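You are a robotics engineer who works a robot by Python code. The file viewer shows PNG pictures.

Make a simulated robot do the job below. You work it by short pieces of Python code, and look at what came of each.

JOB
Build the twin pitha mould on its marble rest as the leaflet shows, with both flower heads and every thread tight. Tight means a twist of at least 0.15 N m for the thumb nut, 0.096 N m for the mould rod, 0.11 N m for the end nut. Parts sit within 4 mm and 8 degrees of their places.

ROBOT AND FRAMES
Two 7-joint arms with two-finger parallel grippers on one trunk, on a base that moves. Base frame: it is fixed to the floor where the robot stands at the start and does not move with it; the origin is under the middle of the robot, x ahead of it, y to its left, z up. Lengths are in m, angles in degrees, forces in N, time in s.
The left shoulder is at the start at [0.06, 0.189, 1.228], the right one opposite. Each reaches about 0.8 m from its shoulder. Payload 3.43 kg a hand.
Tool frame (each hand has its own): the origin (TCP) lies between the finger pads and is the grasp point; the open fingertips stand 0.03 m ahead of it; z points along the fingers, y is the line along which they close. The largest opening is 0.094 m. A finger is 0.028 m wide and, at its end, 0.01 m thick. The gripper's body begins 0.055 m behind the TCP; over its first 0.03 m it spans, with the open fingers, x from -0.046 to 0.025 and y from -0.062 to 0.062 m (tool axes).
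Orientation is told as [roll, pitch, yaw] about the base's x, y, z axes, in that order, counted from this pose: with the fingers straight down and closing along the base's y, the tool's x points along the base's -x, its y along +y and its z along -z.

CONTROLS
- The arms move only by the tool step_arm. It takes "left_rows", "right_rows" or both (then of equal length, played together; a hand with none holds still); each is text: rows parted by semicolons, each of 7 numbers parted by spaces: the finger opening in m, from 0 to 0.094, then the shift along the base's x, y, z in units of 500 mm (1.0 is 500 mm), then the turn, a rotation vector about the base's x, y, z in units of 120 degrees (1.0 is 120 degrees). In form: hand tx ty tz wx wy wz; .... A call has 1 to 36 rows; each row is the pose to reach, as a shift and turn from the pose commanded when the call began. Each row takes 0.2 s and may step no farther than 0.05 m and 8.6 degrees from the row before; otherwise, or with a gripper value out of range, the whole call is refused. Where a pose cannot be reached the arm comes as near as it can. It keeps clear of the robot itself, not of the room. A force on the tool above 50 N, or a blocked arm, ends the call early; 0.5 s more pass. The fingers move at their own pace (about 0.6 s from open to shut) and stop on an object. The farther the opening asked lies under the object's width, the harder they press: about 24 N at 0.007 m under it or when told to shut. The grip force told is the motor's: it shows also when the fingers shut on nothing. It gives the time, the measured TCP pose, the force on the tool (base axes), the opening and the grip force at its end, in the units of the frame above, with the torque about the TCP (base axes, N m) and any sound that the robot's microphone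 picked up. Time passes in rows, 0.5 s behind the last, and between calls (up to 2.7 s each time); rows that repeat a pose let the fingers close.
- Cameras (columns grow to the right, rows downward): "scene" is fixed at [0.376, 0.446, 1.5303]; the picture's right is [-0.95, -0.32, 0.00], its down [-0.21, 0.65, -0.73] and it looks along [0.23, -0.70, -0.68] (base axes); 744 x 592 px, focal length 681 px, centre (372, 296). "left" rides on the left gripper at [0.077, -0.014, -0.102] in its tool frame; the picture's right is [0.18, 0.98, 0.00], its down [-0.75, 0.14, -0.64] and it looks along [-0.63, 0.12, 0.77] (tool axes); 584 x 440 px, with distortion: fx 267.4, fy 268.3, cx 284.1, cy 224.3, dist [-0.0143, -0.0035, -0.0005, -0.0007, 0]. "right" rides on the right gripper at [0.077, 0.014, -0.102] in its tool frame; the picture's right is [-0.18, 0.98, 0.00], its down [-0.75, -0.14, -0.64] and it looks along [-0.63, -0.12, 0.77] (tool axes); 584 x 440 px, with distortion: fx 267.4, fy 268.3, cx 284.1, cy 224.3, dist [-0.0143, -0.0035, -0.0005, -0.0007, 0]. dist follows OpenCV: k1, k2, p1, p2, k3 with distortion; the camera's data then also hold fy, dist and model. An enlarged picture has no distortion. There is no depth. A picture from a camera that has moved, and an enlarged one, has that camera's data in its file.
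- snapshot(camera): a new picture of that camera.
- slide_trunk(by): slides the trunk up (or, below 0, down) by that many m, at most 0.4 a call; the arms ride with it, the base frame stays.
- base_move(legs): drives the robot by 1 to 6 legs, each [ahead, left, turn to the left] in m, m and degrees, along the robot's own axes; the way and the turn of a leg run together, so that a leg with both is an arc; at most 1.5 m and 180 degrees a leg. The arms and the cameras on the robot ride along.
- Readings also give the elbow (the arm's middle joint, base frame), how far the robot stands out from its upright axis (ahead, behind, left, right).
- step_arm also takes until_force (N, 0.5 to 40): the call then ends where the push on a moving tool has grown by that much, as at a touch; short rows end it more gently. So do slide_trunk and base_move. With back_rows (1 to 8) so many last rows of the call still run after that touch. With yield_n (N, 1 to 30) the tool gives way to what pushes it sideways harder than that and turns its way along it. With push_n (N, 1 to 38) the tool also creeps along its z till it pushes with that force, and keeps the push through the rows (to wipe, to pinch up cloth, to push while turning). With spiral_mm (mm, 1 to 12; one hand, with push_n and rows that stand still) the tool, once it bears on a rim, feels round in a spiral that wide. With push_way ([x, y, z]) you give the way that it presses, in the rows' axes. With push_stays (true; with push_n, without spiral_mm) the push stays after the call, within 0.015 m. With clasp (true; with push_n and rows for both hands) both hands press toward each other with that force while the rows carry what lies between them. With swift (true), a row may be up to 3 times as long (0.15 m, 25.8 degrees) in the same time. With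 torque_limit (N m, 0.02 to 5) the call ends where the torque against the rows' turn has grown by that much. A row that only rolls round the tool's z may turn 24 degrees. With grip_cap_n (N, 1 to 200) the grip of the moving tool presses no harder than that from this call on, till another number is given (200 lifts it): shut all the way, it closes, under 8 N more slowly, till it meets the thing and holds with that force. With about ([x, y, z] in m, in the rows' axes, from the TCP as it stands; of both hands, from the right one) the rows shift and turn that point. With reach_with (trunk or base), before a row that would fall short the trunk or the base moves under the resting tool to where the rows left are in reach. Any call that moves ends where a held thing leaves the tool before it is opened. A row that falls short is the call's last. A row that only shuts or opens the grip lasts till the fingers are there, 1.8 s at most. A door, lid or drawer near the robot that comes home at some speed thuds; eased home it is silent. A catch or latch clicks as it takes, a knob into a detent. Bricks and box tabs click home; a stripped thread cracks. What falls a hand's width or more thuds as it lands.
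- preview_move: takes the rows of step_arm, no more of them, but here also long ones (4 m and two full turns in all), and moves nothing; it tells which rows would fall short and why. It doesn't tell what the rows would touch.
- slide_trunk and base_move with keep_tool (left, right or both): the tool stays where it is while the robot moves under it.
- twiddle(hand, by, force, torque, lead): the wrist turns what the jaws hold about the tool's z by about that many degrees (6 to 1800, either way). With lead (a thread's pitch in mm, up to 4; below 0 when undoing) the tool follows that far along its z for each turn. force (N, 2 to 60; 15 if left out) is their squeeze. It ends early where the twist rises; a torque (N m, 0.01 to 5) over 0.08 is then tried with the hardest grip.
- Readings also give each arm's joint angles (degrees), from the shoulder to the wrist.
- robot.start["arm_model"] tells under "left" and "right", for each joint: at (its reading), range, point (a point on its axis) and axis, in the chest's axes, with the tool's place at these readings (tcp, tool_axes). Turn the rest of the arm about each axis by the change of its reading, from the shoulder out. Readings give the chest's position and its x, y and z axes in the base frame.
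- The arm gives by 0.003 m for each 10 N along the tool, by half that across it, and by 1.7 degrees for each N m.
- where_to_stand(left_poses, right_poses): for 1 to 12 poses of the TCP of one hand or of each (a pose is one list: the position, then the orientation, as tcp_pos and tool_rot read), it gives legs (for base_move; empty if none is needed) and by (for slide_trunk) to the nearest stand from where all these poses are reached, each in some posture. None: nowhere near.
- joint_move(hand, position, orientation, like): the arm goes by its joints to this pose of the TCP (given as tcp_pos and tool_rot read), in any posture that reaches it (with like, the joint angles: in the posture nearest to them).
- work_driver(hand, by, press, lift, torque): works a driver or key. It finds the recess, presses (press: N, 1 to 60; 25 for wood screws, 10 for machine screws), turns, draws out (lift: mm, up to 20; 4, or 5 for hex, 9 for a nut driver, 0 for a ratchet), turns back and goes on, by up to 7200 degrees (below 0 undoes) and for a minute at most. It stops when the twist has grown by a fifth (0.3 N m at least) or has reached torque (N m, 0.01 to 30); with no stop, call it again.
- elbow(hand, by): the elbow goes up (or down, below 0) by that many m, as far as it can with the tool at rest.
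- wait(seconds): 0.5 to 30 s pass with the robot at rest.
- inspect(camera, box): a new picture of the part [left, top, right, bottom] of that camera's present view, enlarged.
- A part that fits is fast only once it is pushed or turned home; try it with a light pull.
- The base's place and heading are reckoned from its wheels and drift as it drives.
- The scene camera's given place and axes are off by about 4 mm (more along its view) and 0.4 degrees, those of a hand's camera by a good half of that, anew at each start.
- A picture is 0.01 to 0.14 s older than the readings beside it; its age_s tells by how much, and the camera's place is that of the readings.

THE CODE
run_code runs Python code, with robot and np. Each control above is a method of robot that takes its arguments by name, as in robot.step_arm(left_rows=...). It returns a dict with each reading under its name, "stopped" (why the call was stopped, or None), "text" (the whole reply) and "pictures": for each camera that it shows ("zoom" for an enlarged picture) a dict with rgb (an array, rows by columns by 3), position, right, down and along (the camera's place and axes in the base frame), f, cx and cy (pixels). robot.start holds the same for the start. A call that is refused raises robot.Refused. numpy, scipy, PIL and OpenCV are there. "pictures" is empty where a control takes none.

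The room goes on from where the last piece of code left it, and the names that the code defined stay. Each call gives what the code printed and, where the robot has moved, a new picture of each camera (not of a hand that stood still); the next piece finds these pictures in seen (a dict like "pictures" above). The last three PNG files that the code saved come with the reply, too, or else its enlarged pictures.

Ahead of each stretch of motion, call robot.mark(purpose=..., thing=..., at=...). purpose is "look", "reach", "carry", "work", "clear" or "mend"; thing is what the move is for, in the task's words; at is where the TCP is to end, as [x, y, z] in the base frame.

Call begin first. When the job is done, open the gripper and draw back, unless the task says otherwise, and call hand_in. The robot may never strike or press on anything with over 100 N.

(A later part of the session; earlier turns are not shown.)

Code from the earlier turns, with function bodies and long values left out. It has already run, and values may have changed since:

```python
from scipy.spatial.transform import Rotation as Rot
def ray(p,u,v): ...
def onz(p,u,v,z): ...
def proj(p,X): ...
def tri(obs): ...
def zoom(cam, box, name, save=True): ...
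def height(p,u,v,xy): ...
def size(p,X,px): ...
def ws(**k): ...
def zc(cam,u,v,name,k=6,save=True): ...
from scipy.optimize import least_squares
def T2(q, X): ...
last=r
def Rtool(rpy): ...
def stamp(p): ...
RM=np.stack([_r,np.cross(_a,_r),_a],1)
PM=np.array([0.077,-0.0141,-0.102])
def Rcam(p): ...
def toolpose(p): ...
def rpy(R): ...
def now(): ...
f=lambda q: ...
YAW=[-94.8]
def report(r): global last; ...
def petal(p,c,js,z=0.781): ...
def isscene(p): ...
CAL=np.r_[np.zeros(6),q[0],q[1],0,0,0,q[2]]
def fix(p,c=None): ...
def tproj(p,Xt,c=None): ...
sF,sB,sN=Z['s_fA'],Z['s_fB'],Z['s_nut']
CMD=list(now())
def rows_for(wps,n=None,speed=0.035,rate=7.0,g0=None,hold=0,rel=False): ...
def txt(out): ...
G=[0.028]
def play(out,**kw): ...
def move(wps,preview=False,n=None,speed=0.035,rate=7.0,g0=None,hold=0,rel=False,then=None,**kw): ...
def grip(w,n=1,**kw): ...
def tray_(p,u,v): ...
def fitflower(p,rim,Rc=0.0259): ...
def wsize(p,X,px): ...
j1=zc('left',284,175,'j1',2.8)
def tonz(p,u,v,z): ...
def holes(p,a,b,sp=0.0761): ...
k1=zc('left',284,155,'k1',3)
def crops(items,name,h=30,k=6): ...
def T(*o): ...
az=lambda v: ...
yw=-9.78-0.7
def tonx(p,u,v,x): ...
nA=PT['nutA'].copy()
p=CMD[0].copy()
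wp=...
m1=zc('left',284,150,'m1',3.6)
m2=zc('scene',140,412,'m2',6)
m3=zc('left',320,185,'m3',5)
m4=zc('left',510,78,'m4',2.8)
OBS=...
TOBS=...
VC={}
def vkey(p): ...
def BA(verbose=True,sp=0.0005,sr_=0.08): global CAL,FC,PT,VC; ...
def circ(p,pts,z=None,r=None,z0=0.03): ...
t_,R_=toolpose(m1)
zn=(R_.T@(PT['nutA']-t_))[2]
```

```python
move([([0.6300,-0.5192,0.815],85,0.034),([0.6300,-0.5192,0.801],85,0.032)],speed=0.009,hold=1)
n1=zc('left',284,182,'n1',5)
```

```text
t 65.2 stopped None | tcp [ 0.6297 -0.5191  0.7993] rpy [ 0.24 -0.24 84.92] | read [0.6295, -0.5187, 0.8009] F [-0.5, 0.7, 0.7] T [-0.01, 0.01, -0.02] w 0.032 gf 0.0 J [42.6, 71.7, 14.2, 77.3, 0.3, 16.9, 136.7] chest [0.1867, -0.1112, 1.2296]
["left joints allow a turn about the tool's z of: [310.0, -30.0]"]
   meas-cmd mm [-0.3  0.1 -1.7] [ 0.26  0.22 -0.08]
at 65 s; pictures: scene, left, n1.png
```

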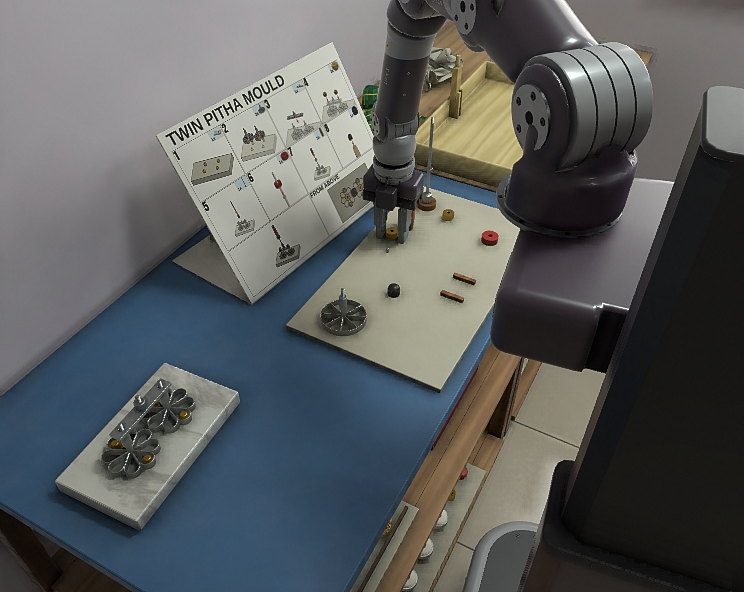

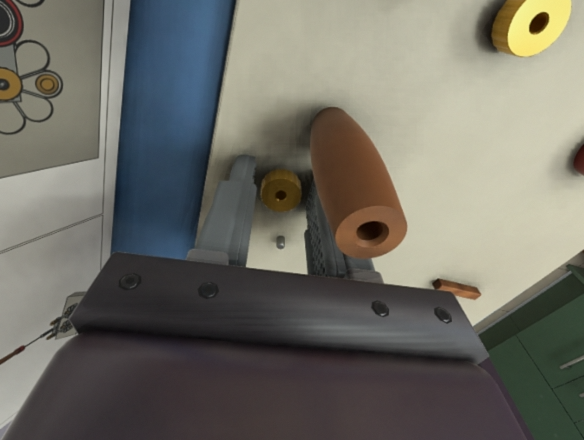

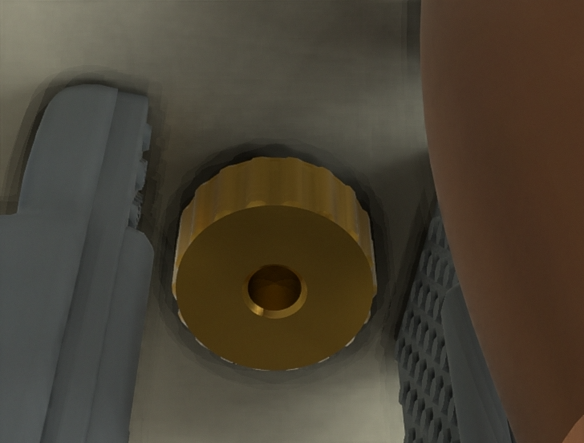

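```python
n2=zc('left',365,230,'n2',4,False)
t_,R_=toolpose(n1);zn=(R_.T@(PT['nutA']-t_))[2]
pts=[(177,290),(372,290),(275,205),(275,370),(205,232),(345,234),(205,348),(345,347)]
print(zn,tonz(n1,275,291,zn),circ(n1,pts,z=zn),circ(n1,pts,r=0.0106))
crops([(n1,275,291)],'cr',h=110,k=3)
```

```text
0.017731353191744844 [-0.0002 -0.0005  0.0177] (array([-0.0004, -0.0005,  0.0105]), np.float64(0.12690900767576802)) (array([-0.0011, -0.0004,  0.0188]), np.float64(0.1280475670717454))
at 65 s; pictures: cr.png
```

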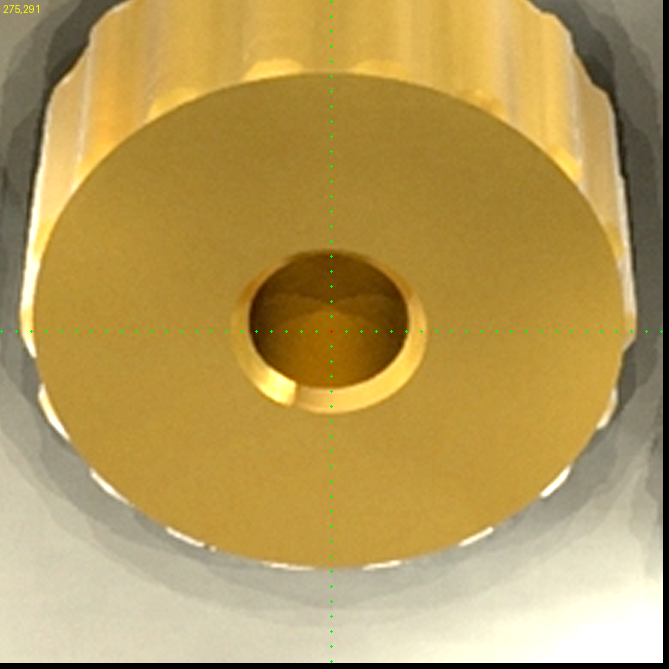

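```python
OBS+=[('nutA',n1,274.3,291)]
grip(0.0)
n3=zc('left',284,182,'n3',5,False)
tL_=onz(fix(m2),247,363,PT['tL'][2]);tR_=onz(fix(m2),483,106,PT['tR'][2]);print(tL_,tR_)
robot.mark(purpose="carry", thing="thumb nut", at=[float(tL_[0]),float(tL_[1]),0.882])
p=CMD[0].copy()
wp=[([p[0],p[1],0.83],85,0),([p[0]+0.005,p[1]+0.05,0.89],88,0),([0.70,-0.22,0.93],110,0),([tL_[0]-0.02,tL_[1]-0.03,0.925],135,0),([tL_[0]-0.001,tL_[1],0.905],137,0)]
move(wp,preview=True)
move(wp,hold=3)
o1=zc('left',284,170,'o1',5)
o2=zc('scene',120,415,'o2',6)
```

```text
t 65.8 stopped None | tcp [ 0.6297 -0.519   0.7993] rpy [ 0.25 -0.29 84.93] | read [0.6295, -0.5186, 0.801] F [-0.7, 0.0, -0.4] T [0.01, 0.0, 0.01] w 0.0208 gf 23.8 J [42.6, 71.7, 14.2, 77.3, 0.2, 17.0, 136.7] chest [0.1867, -0.1112, 1.2296]
["left joints allow a turn about the tool's z of: [310.0, -30.0]"]
   meas-cmd mm [-0.3  0.2 -1.7] [ 0.31  0.22 -0.07]
[0.8354 0.0351 0.8492] [ 0.8234 -0.0407  0.8478]
20 rows: every row is in reach
t 71.3 stopped None | tcp [0.8329 0.0328 0.9034] rpy [  0.29  -0.06 136.74] | read [0.8342, 0.0341, 0.9051] F [-0.5, -0.1, -1.2] T [0.01, 0.0, -0.02] w 0.0208 gf 23.9 J [120.0, 70.2, 3.7, 66.1, 0.1, 40.1, 111.3] chest [0.1871, -0.1083, 1.2299]
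["left joints allow a turn about the tool's z of: [280.0, -60.0]"]
   meas-cmd mm [-1.4 -2.3 -1.6] [-0.18  0.24 -0.26]
at 71 s; pictures: scene, left, o1.png, o2.png
```

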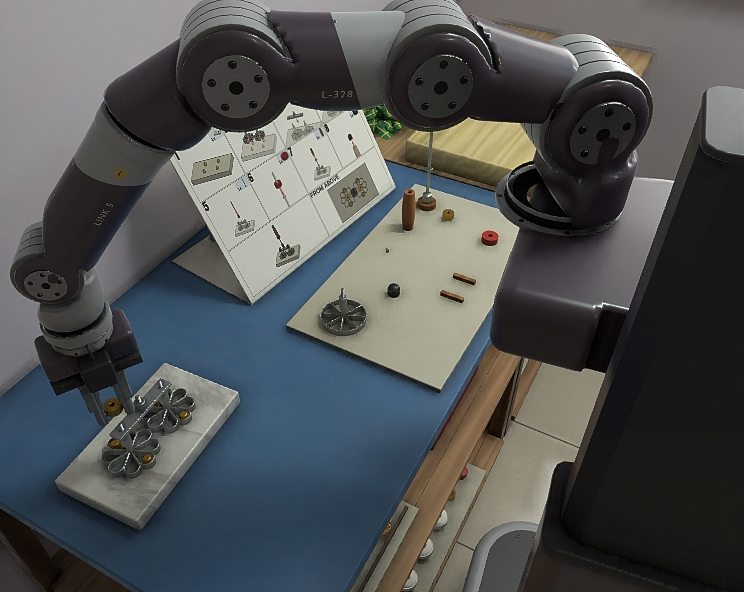

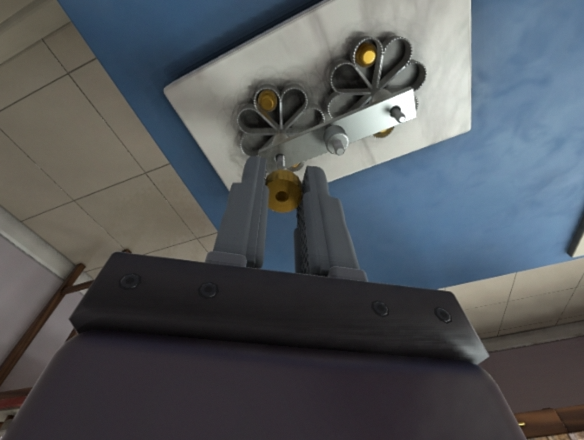

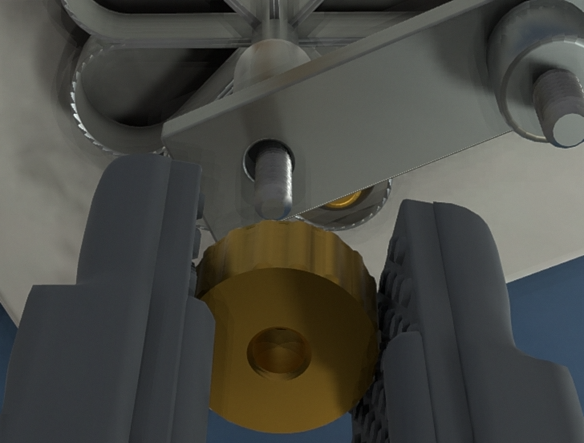

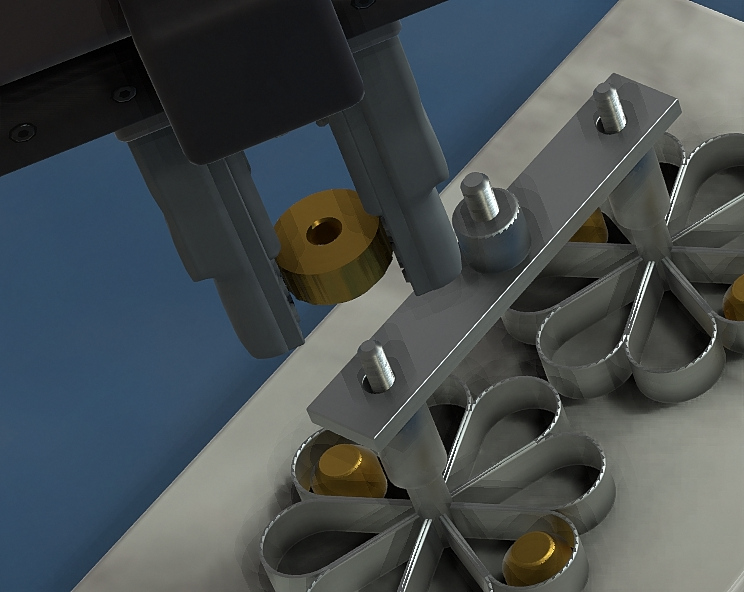

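```python
o3=zc('left',370,95,'o3',3.5)
crops([(o1,279,353),(o1,274,208),(o2,323,231),(o2,368,346),(o1,560,131),(o2,474,181),(o2,603,89)],'cr',h=36,k=4)
```

```text
at 71 s; pictures: o3.png, cr.png
```

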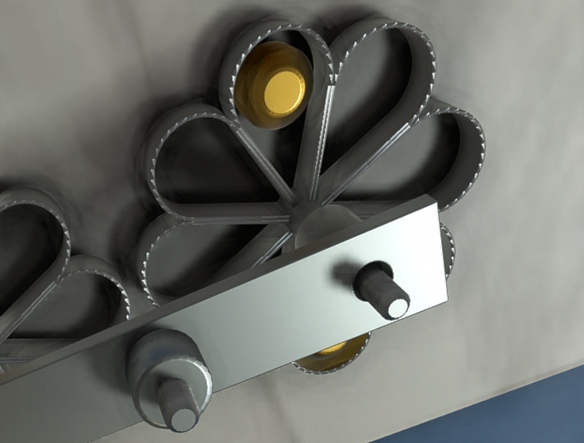

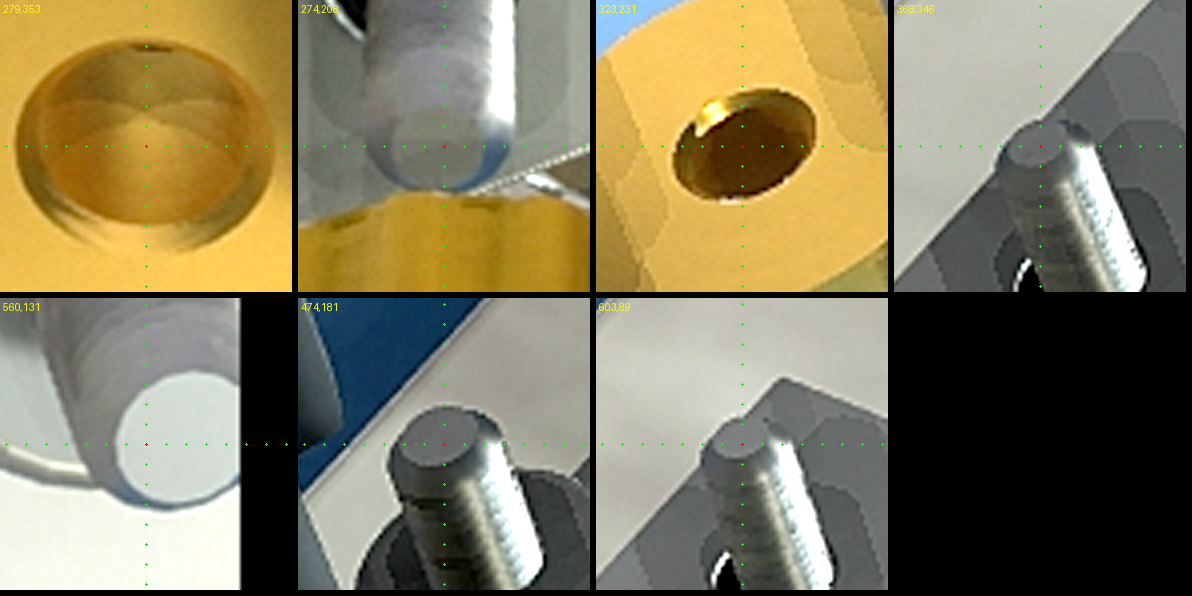

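```python
OBS+=[('on',o1,278.9,353),('on',o2,323.5,230.8),('tL2',o1,272.5,208.3),('tL2',o2,367.2,345.3),('tC',o1,570,129.5),('tC',o2,473,179.3),('tC',o3,183,420),('tR2',o2,602,87.5),('tR2',o3,398,308),('pRF',o3,284,91)]
BA(False)
for k in ('on','tL2','tC','tR2'): print(k,PT[k])
nn=T((o1,278.9,353),(o2,323.5,230.8));tt=T((o1,272.5,208.3),(o2,367.2,345.3))
t_,R_=toolpose(o1);print('d',(tt-nn)*1e3,'nut in tool',R_.T@(nn-t_),tonz(o1,278.9,353,0.0177),VC[vkey(o1)])
```

```text
cam dp mm [ 1.8137  0.7904 -0.3608] +- [0.388  0.2156 0.9557] dr deg [0.0011 0.2394 0.25  ] scene [0.0017 0.0099 0.0009] [-0.0903 -0.0981 -2.6815] fc [0.014  0.0007 0.0295] rms 0.5810883679729384
big [('cNL', (335, 533), array([-3.6, -0.2]))]
on [0.8342 0.0332 0.887 ]
tL2 [0.8335 0.0348 0.8518]
tC [ 0.828  -0.0023  0.8627]
tR2 [ 0.821  -0.0397  0.8519]
    [0.8338 0.0329 0.8872] [0.58, 0.58]
    [0.8331 0.0345 0.852 ] [0.62, 0.62]
d [ -0.7576   1.5678 -35.1875] nut in tool [ 0.0006 -0.0008  0.0163] [-0.0003 -0.0001  0.0177] [ 0.0001 -0.0009  0.0001  0.0009  0.0002  0.0004]
at 71 s; pictures: none, as the robot has not moved
```

```python
goal=t_+np.r_[(tt-nn)[:2],-0.016];print('goal',goal)
def towards(goal,yaw,g=0,keep=0.3,speed=0.004,hold=1,**kw):
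    p,R=now();e=p-CMD[0];c=np.array(goal)-keep*e
    mid=np.r_[c[:2],CMD[0][2]+0.5*(c[2]-CMD[0][2])]
    return move([(mid,yaw,g),(c,yaw,g)],speed=speed,hold=hold,**kw)
towards(goal,137)
o4=zc('left',284,170,'o4',5)
o5=zc('scene',120,415,'o5',6)
```

```text
goal [0.8322 0.0344 0.8874]
t 73.0 stopped None | tcp [0.8318 0.0344 0.8854] rpy [  0.27  -0.03 136.72] | read [0.8325, 0.0341, 0.8863] F [-0.4, -0.9, 0.0] T [-0.02, -0.01, -0.02] w 0.0208 gf 24.0 J [120.2, 72.5, 4.1, 64.6, 0.1, 39.0, 111.2] chest [0.1871, -0.1083, 1.2299]
["left joints allow a turn about the tool's z of: [280.0, -60.0]"]
   meas-cmd mm [-0.8 -0.6 -2.5] [-0.17  0.21 -0.28]
at 73 s; pictures: scene, left, o4.png, o5.png
```

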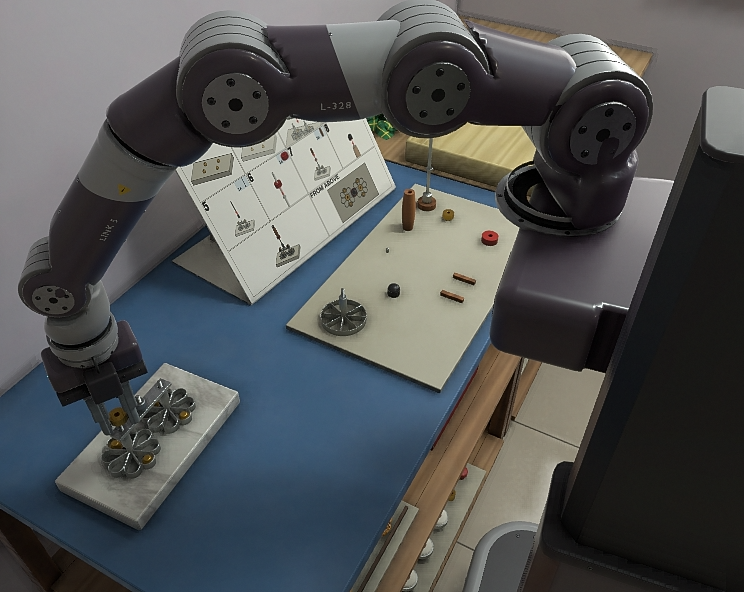

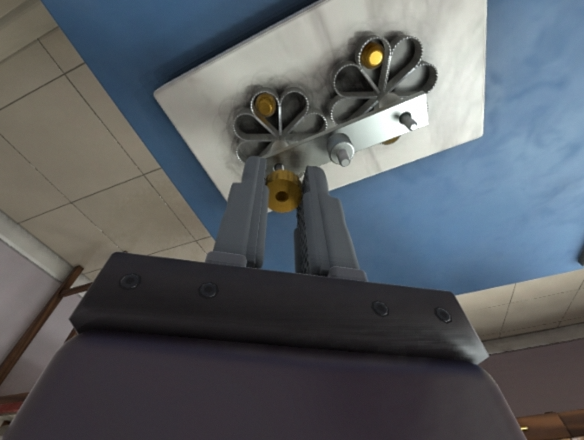

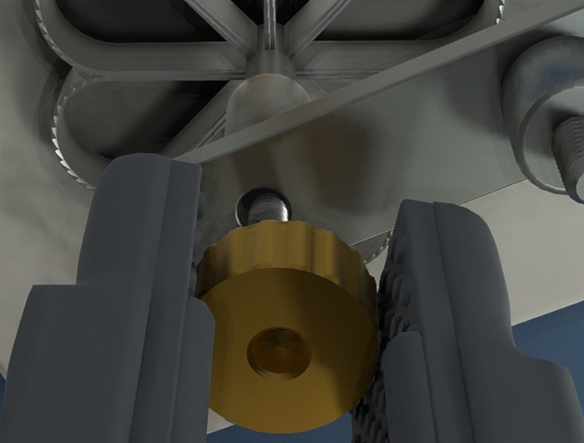

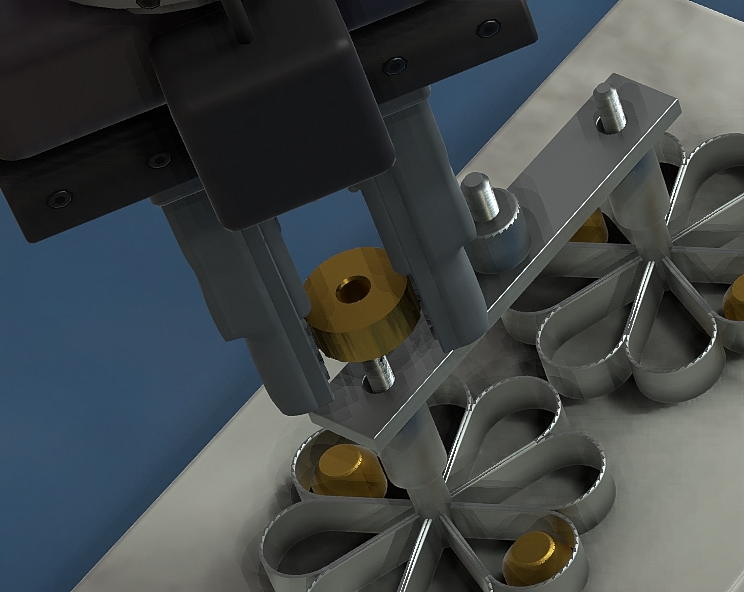

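```python
nn=T((o4,278.9,353),(o5,353,289.5));d=tt-nn;print(d*1e3)
if np.linalg.norm(d[:2])<0.001:
    p=CMD[0].copy()
    r=move([(p+[d[0]*0.5,d[1]*0.5,-0.009],137,0)],n=8,until_force=3)
    o6=zc('left',284,170,'o6',5)
    o7=zc('scene',120,415,'o7',6)
```

```text
[0.8324 0.0339 0.8694] [0.09, 0.09]
[  0.6343   0.562  -17.4512]
t 74.8 stopped None | tcp [0.8326 0.0349 0.8783] rpy [  0.22  -0.   136.62] | read [0.8328, 0.0363, 0.8776] F [1.2, -0.4, -0.1] T [0.01, -0.02, -0.06] w 0.0208 gf 23.5 J [120.2, 74.2, 4.0, 63.1, 0.1, 38.9, 111.1] chest [0.1872, -0.1082, 1.2299]
["left joints allow a turn about the tool's z of: [280.0, -60.0]"]
   meas-cmd mm [-0.3 -0.4 -0.7] [-0.16  0.15 -0.38]
at 75 s; pictures: scene, left, o6.png, o7.png
```

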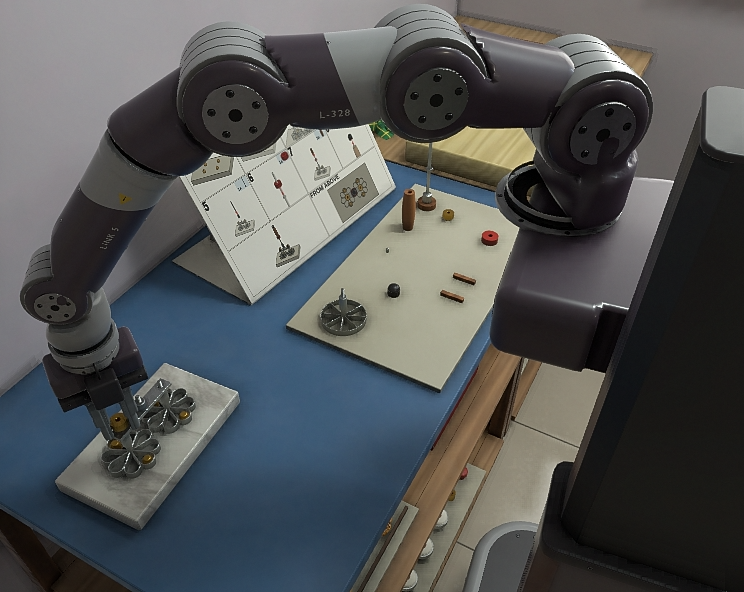

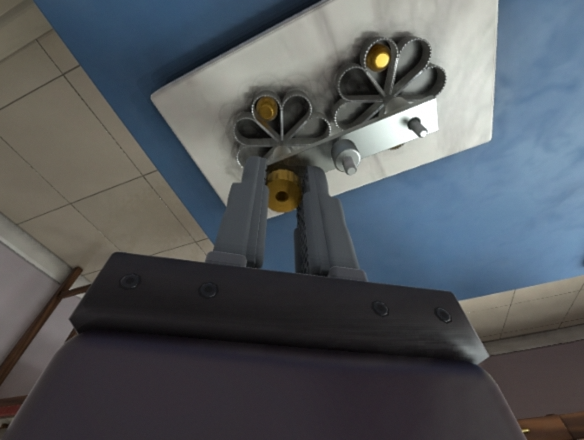

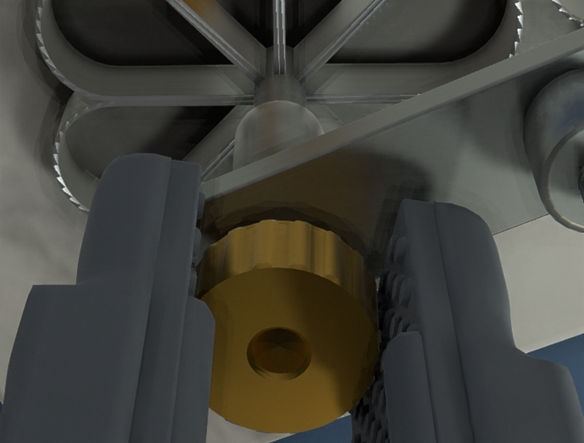

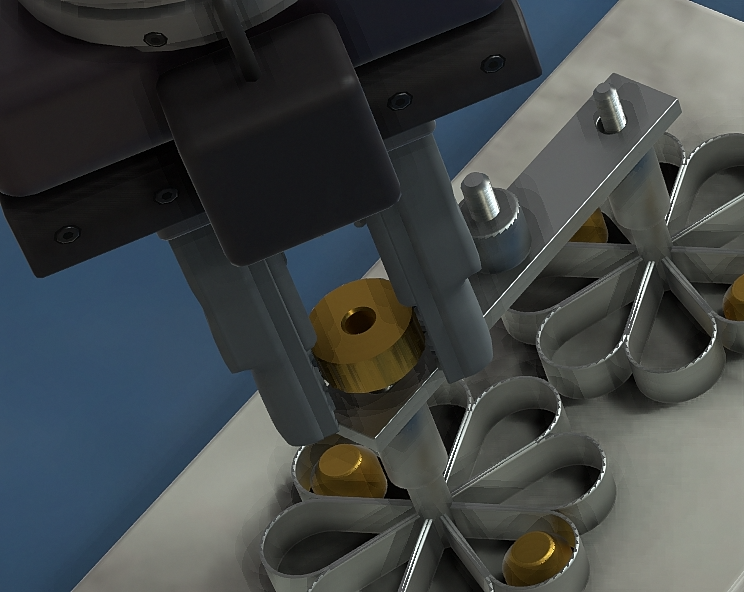

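```python
p=CMD[0].copy()
r=move([(p+[0,0,-0.006],137,0)],n=6,until_force=3)
o8=zc('scene',120,415,'o8',6)
```

```text
t 76.8 stopped stopped in row 6 (left hand): the force on the tool changed by as much as was asked; the commanded pose now lies on the row's line, as far along as the tool got | tcp [0.8329 0.0362 0.8731] rpy [  0.12  -0.07 136.75] | read [0.8329, 0.0372, 0.8742] F [1.1, -0.6, -0.5] T [-0.03, -0.04, -0.03] w 0.0208 gf 24.2 J [120.3, 74.7, 4.0, 62.6, 0.1, 38.7, 111.0] chest [0.187, -0.1083, 1.2299]
["left joints allow a turn about the tool's z of: [280.0, -60.0]", "stopped in row 6 (left hand): the force on the tool changed by as much as was asked; the commanded pose now lies on the row's line, as far along as the tool got"]
   meas-cmd mm [0. 0. 0.] [0. 0. 0.]
at 77 s; pictures: scene, left, o8.png
```

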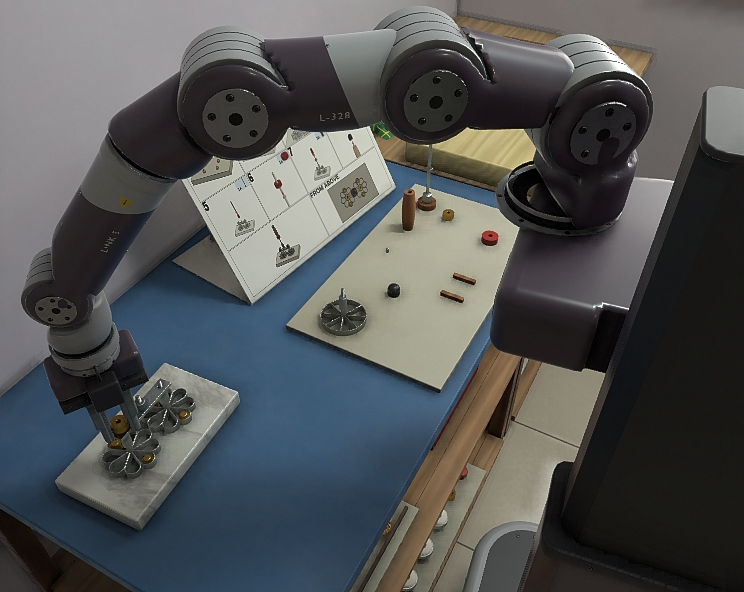

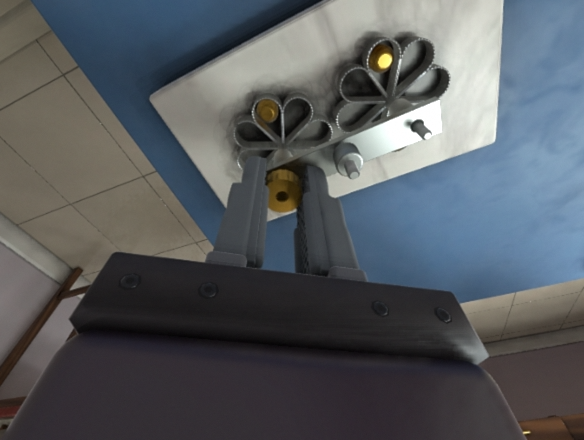

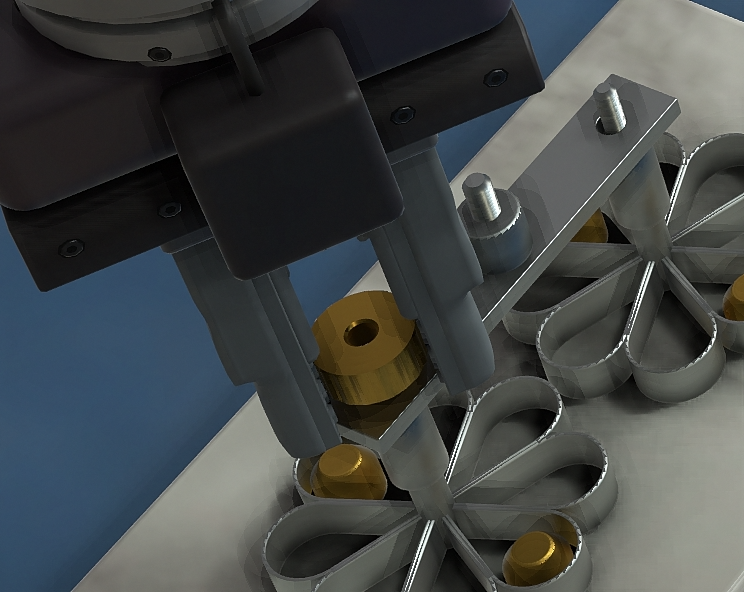

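```python
o9=zc('left',284,170,'o9',5,False)
print(last['text'])
p=CMD[0]
robot.mark(purpose="work", thing="thumb nut", at=[float(p[0]),float(p[1]),float(p[2]-0.004)])
def roll(deg,step=20,g=0.0,**kw):
    n=int(np.ceil(abs(deg)/step));return play([np.r_[g,0,0,0,0,0,-deg*(i+1)/n/120] for i in range(n)],**kw)
r=roll(260,push_n=4,torque_limit=0.12)
print(r['text'])
o10=zc('left',284,170,'o10',5)
o11=zc('scene',120,415,'o11',6)
```

```text
t: 76.8
left_tcp_pos: [0.8329, 0.0372, 0.8742]
left_tool_rot: [0.1, 0.0, 136.7]
left_force: [1.1, -0.6, -0.5]
left_ft_torque: [-0.03, -0.04, -0.03]
left_gripper_width: 0.0208
left_grasp_force: 24.2
left_joint angles: [120.3, 74.7, 4.0, 62.6, 0.1, 38.7, 111.0]
left_elbow: [0.655, -0.0493, 1.2702]
right_tcp_pos: [-0.2343, -0.3863, 1.0113]
right_tool_rot: [0.1, 0.0, -94.8]
right_force: [-0.1, 0.2, 0.1]
right_ft_torque: [0.02, -0.01, 0.01]
right_gripper_width: 0.0939
right_grasp_force: 0.0
right_joint angles: [39.8, 21.2, 27.9, 110.5, 0.0, 20.5, -39.8]
right_elbow: [-0.1471, -0.2954, 1.4583]
left joints allow a turn about the tool's z of: [280.0, -60.0]
trunk travel left (down, up): [-0.803, 0.187]
robot x, y, heading: [0.188, -0.1102, -94.7]
stands out: [0.364, 0.252, 0.727, 0.459]
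chest position: [0.187, -0.1083, 1.2299]
chest axes: [[-0.0821, -0.9966, 0.0005], [0.9966, -0.0821, -0.0007], [0.0008, 0.0004, 1.0]]
stopped in row 6 (left hand): the force on the tool changed by as much as was asked; the commanded pose now lies on the row's line, as far along as the tool got
t 79.9 stopped None | tcp [0.8326 0.0364 0.8733] rpy [   0.04   -0.21 -123.11] | read [0.8309, 0.0361, 0.8735] F [-0.9, -2.0, 3.8] T [-0.03, 0.02, 0.0] w 0.0206 gf 23.6 J [120.3, 73.3, 7.8, 59.9, 0.2, 39.1, -149.0] chest [0.1872, -0.1088, 1.2319]
["left joints allow a turn about the tool's z of: [20.0, -320.0]"]
   meas-cmd mm [0. 0. 0.] [0. 0. 0.]
t: 79.9
left_tcp_pos: [0.8309, 0.0361, 0.8735]
left_tool_rot: [0.1, -0.1, -123.1]
left_force: [-0.9, -2.0, 3.8]
left_ft_torque: [-0.03, 0.02, 0.0]
left_gripper_width: 0.0206
left_grasp_force: 23.6
left_joint angles: [120.3, 73.3, 7.8, 59.9, 0.2, 39.1, -149.0]
left_elbow: [0.6543, -0.05, 1.2689]
right_tcp_pos: [-0.2347, -0.3866, 1.011]
right_tool_rot: [0.1, 0.1, -94.8]
right_force: [0.1, 0.5, -0.3]
right_ft_torque: [-0.02, -0.01, 0.02]
right_gripper_width: 0.0939
right_grasp_force: 0.1
right_joint angles: [39.8, 21.2, 27.9, 110.5, 0.0, 20.5, -39.8]
right_elbow: [-0.1455, -0.2969, 1.4571]
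left joints allow a turn about the tool's z of: [20.0, -320.0]
trunk travel left (down, up): [-0.803, 0.187]
robot x, y, heading: [0.1881, -0.1102, -94.7]
stands out: [0.365, 0.299, 0.685, 0.46]
chest position: [0.1872, -0.1088, 1.2319]
chest axes: [[-0.0821, -0.9966, 0.0002], [0.9966, -0.0821, -0.0003], [0.0003, 0.0002, 1.0]]
at 80 s; pictures: scene, left, o10.png, o11.png
```

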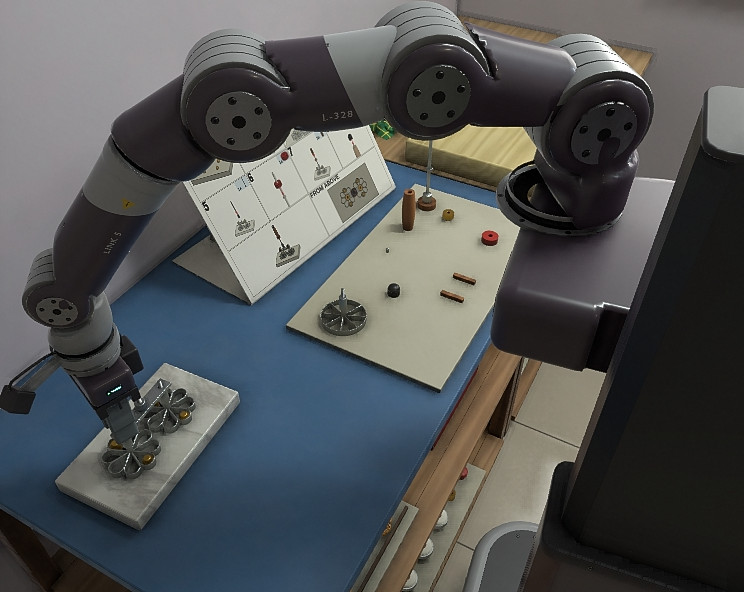

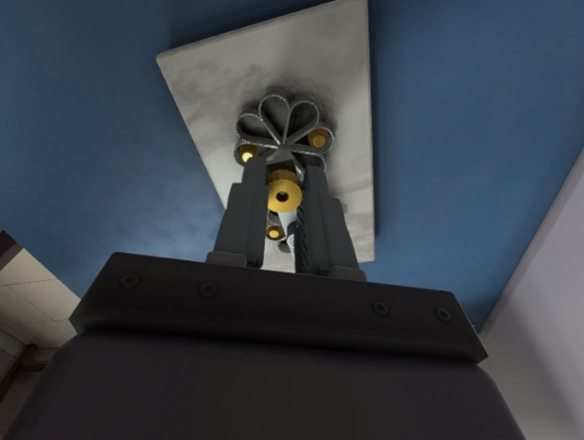

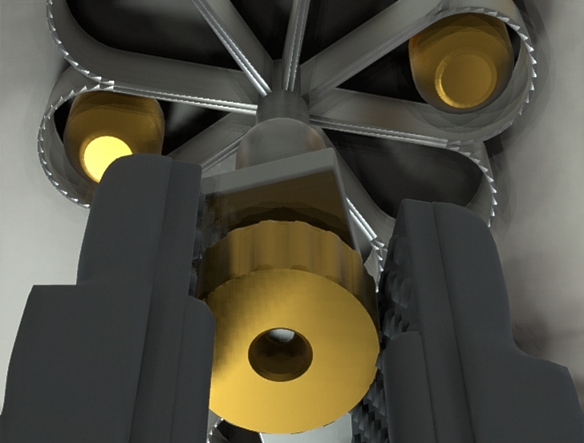

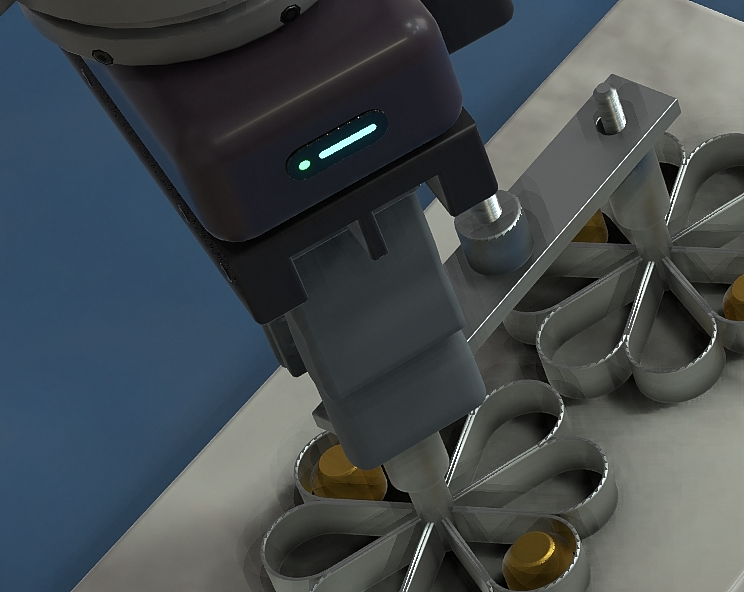

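```python
def windback(deg,w,dz=0.0,dxy=(0,0),step=22):
    n=int(np.ceil(abs(deg)/step))
    sh=np.r_[dxy,dz]/0.5
    rows=[np.r_[w,0,0,0,0,0,0],np.r_[w,sh,0,0,0]] if np.any(sh) else [np.r_[w,0,0,0,0,0,0]]
    rows+=[np.r_[w,sh,0,0,deg*(i+1)/n/120] for i in range(n)]
    return play(rows)
r=windback(260,0.029,dz=0.0015,dxy=(-0.0002,-0.0005))
o12=zc('left',284,170,'o12',5)
o13=zc('scene',120,415,'o13',6)
```

```text
t 83.6 stopped None | tcp [0.8317 0.0361 0.873 ] rpy [  0.43  -0.26 137.33] | read [0.8315, 0.0369, 0.8729] F [-0.7, -0.5, -0.3] T [0.05, -0.03, 0.03] w 0.0283 gf 0.0 J [120.3, 72.2, 10.6, 57.7, 0.0, 40.0, 111.6] chest [0.1877, -0.1084, 1.2319]
["left joints allow a turn about the tool's z of: [280.0, -60.0]"]
   meas-cmd mm [-0.7  0.1 -1.8] [-0.26  0.3   0.45]
at 84 s; pictures: scene, left, o12.png, o13.png
```

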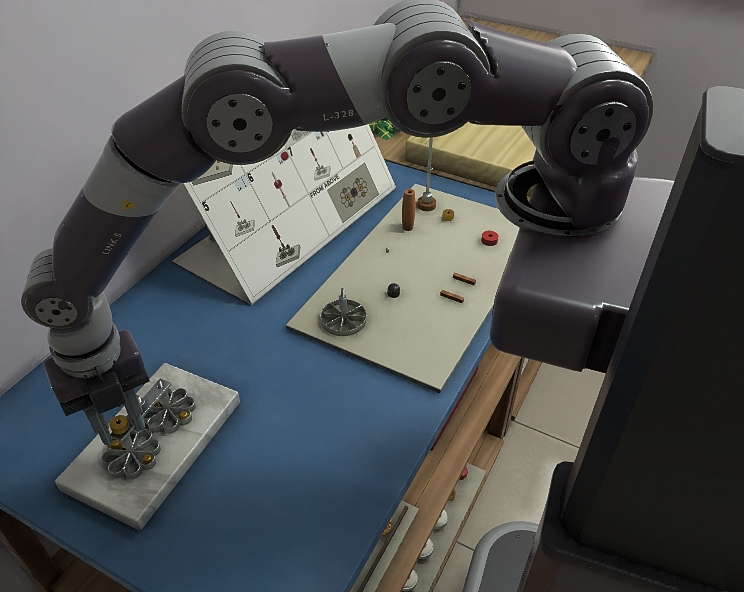

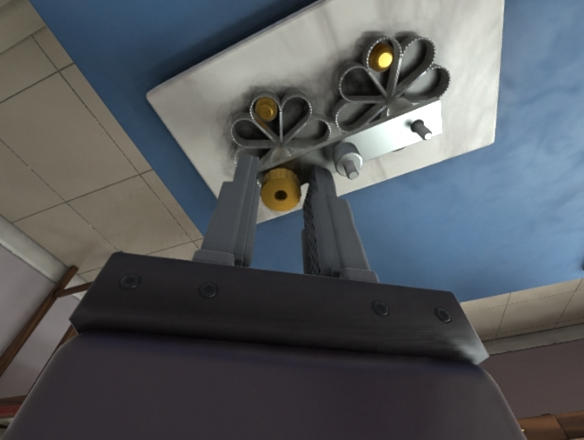

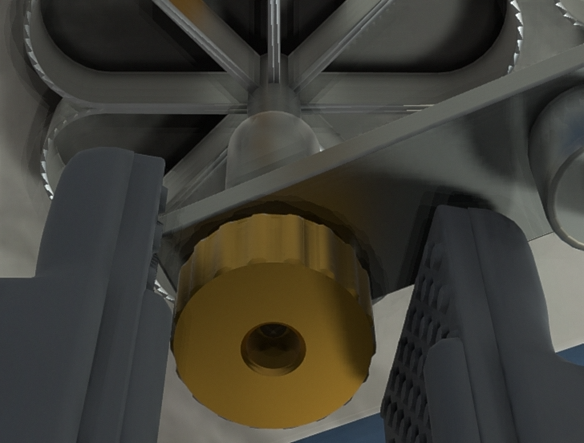

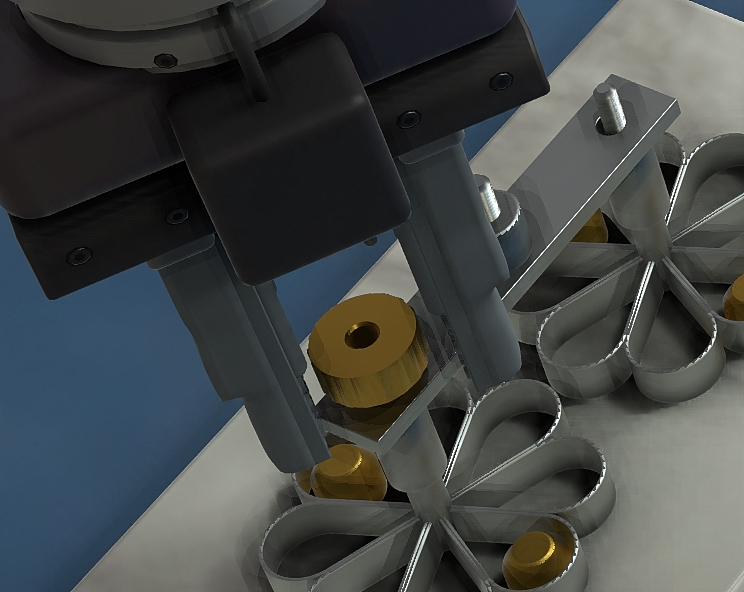

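```python
r=robot.twiddle(hand='left',by=1800,force=15,torque=0.21,lead=0.8)
report(r);CMD[:]=now();G[0]=r['left_gripper_width']
o14=zc('left',284,170,'o14',5)
o15=zc('scene',120,415,'o15',6)
```

```text
t 156.7 stopped it turns too hard, or the strokes slip, at about 0.20 N m | tcp [0.8315 0.0365 0.8706] rpy [ -0.28   0.4  -58.6 ] | read [0.8319, 0.0369, 0.8704] F [1.0, -0.1, -0.3] T [0.01, -0.01, 0.01] w 0.0335 gf 0.0 J [120.2, 69.4, 18.4, 51.4, -0.6, 41.1, -83.7] chest [0.1877, -0.1084, 1.2319]
['fingers rolled: 1250.0', 'strokes: 9', 'stopped: it turns too hard, or the strokes slip, at about 0.20 N m']
at 157 s; pictures: scene, left, o14.png, o15.png
```

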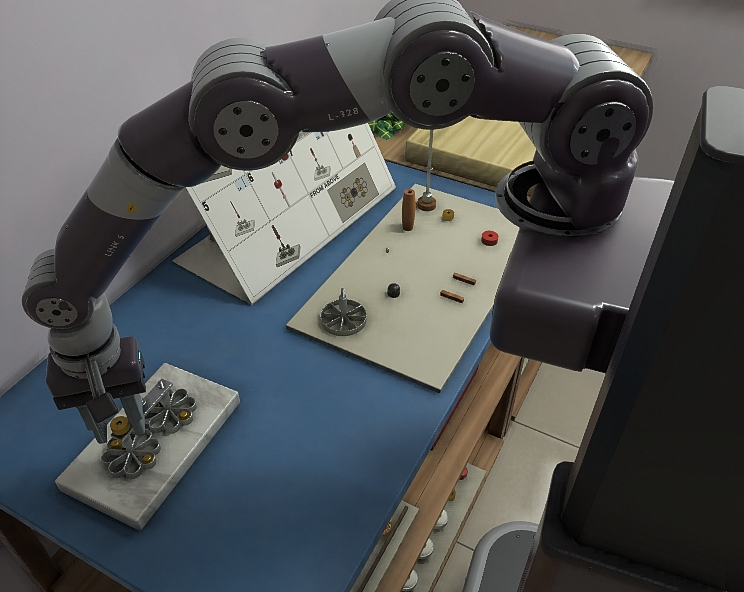

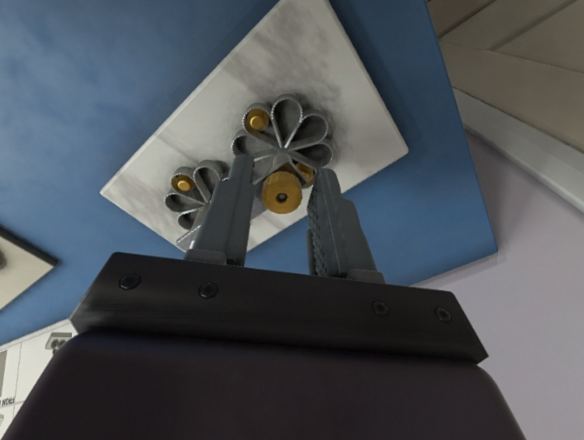

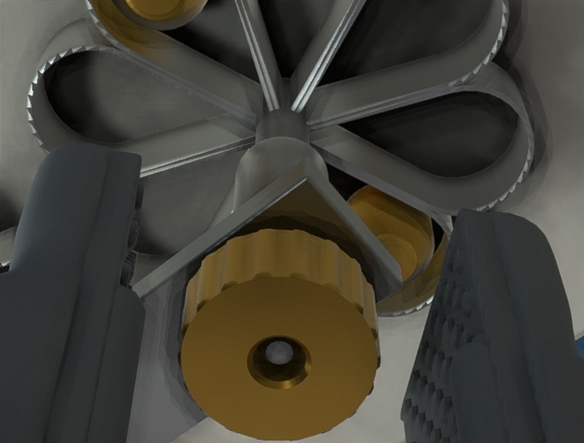

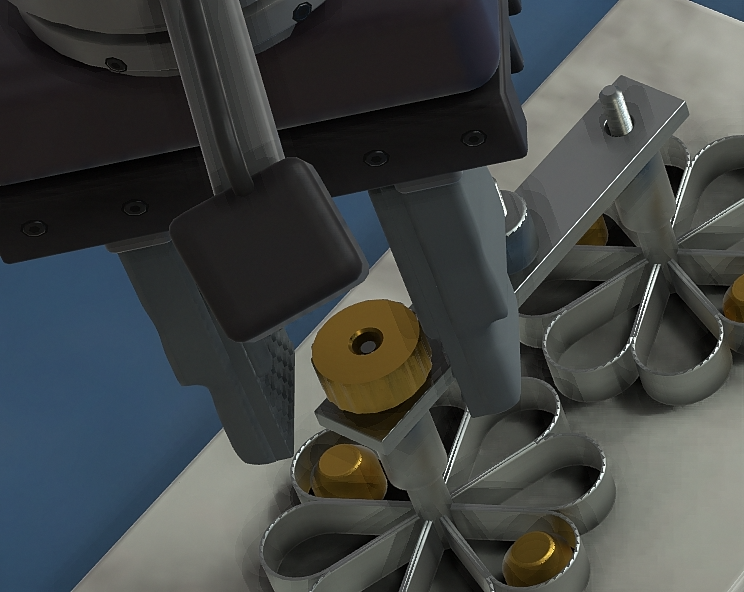

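```python
def vheight(p,base_uv,top_uv,zb):
    pf=fix(p);B=onz(pf,*base_uv,zb);X=height(pf,*top_uv,B[:2]);return B,(X[2]-zb)*1e3,(X[:2]-B[:2])*1e3
zy=0.840
print('stud above yoke',vheight(m2,(259,399),(246.5,362),zy))
c_old=[onz(fix(m2),*uv,zy) for uv in [(188,428),(256,457),(561,117),(494,91)]]
c_new=[onz(fix(o15),*uv,zy) for uv in [(316,411),(382,441),(686,102),(620,75)]]
print(np.array(c_old),np.array(c_new))
tipL=PT['tL2'];sh=(c_new[0]+c_new[1]-c_old[0]-c_old[1])/2;print(sh*1e3)
for nm,p_,uv in (('touch',o8,(361,333)),('260',o13,(362.5,335.5)),('tight',o15,(365,342))):
    X=height(fix(p_),*uv,tipL[:2]+sh[:2]*(nm=='tight'));print(nm,X)
print('nut on tray: top',PT['nutB'],'tray',PT['c1'])
crops([(sB,303,100),(o15,372,370)],'cr',h=70,k=4)
```

```text
stud above yoke (array([0.834 , 0.0353, 0.84  ]), np.float64(12.213268756893324), array([-0.3493, -0.3776]))
[[ 0.8442  0.0457  0.84  ]
 [ 0.827   0.0482  0.84  ]
 [ 0.8101 -0.0498  0.84  ]
 [ 0.828  -0.0525  0.84  ]] [[ 0.8424  0.0454  0.84  ]
 [ 0.8255  0.0483  0.84  ]
 [ 0.8086 -0.0493  0.84  ]
 [ 0.8263 -0.0524  0.84  ]]
[-1.6558 -0.0818  0.    ]
touch [0.8337 0.035  0.856 ]
260 [0.8336 0.035  0.8552]
tight [0.8328 0.0358 0.8543]
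nut on tray: top [ 0.5432 -0.6032  0.782 ] tray [ 0.6292 -0.7008  0.768 ]
at 157 s; pictures: cr.png
```

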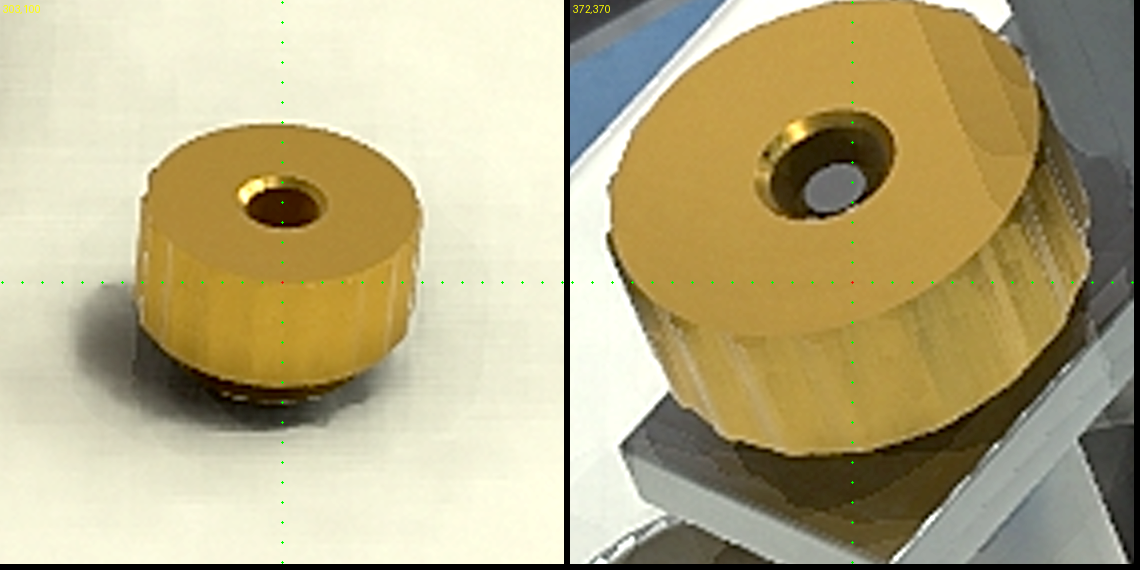

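```python
def syncyaw():
    J=last['left_joint angles'];y=rpy(now()[1])[2];a=J[0]+J[4]+J[6]-94.7;YAW[0]=y+360*np.round((a-y)/360)
def avgpose():
    p,R=now();return (p+np.array(last['left_tcp_pos']))/2,R
syncyaw();CMD[:]=avgpose();print(YAW)
nB=PT['nutB'].copy();p=CMD[0].copy();y0=YAW[0]
robot.mark(purpose="reach", thing="second thumb nut", at=[float(nB[0]),float(nB[1]),0.802])
wp=[([p[0],p[1],0.91],y0,0.035),([p[0]-0.06,p[1]-0.07,0.94],y0+10,0.036),([0.58,-0.34,0.94],-5,0.036),([nB[0]-0.003,nB[1]+0.07,0.915],9,0.036),([nB[0]-0.001,nB[1]+0.003,0.885],9,0.036),([nB[0]-0.001,nB[1],0.85],9,0.036)]
move(wp,preview=True)
move(wp,hold=2)
q1=zc('left',284,150,'q1',3.6)
q2=zc('scene',440,180,'q2',5)
```

```text
[np.float64(-58.596581222939605)]
25 rows: every row is in reach
t 163.0 stopped None | tcp [ 0.5437 -0.6042  0.8485] rpy [ 0.23 -0.02  8.7 ] | read [0.541, -0.6043, 0.8503] F [0.2, 0.6, -0.9] T [0.01, 0.02, -0.04] w 0.0356 gf 0.2 J [27.1, 58.9, 29.6, 63.6, 0.1, 27.9, 76.1] chest [0.1861, -0.1117, 1.2275]
["left joints allow a turn about the tool's z of: [240.0, -90.0]"]
   meas-cmd mm [ 1.5 -1.  -1.5] [ 0.23  0.02 -0.3 ]
at 163 s; pictures: scene, left, q1.png, q2.png
```

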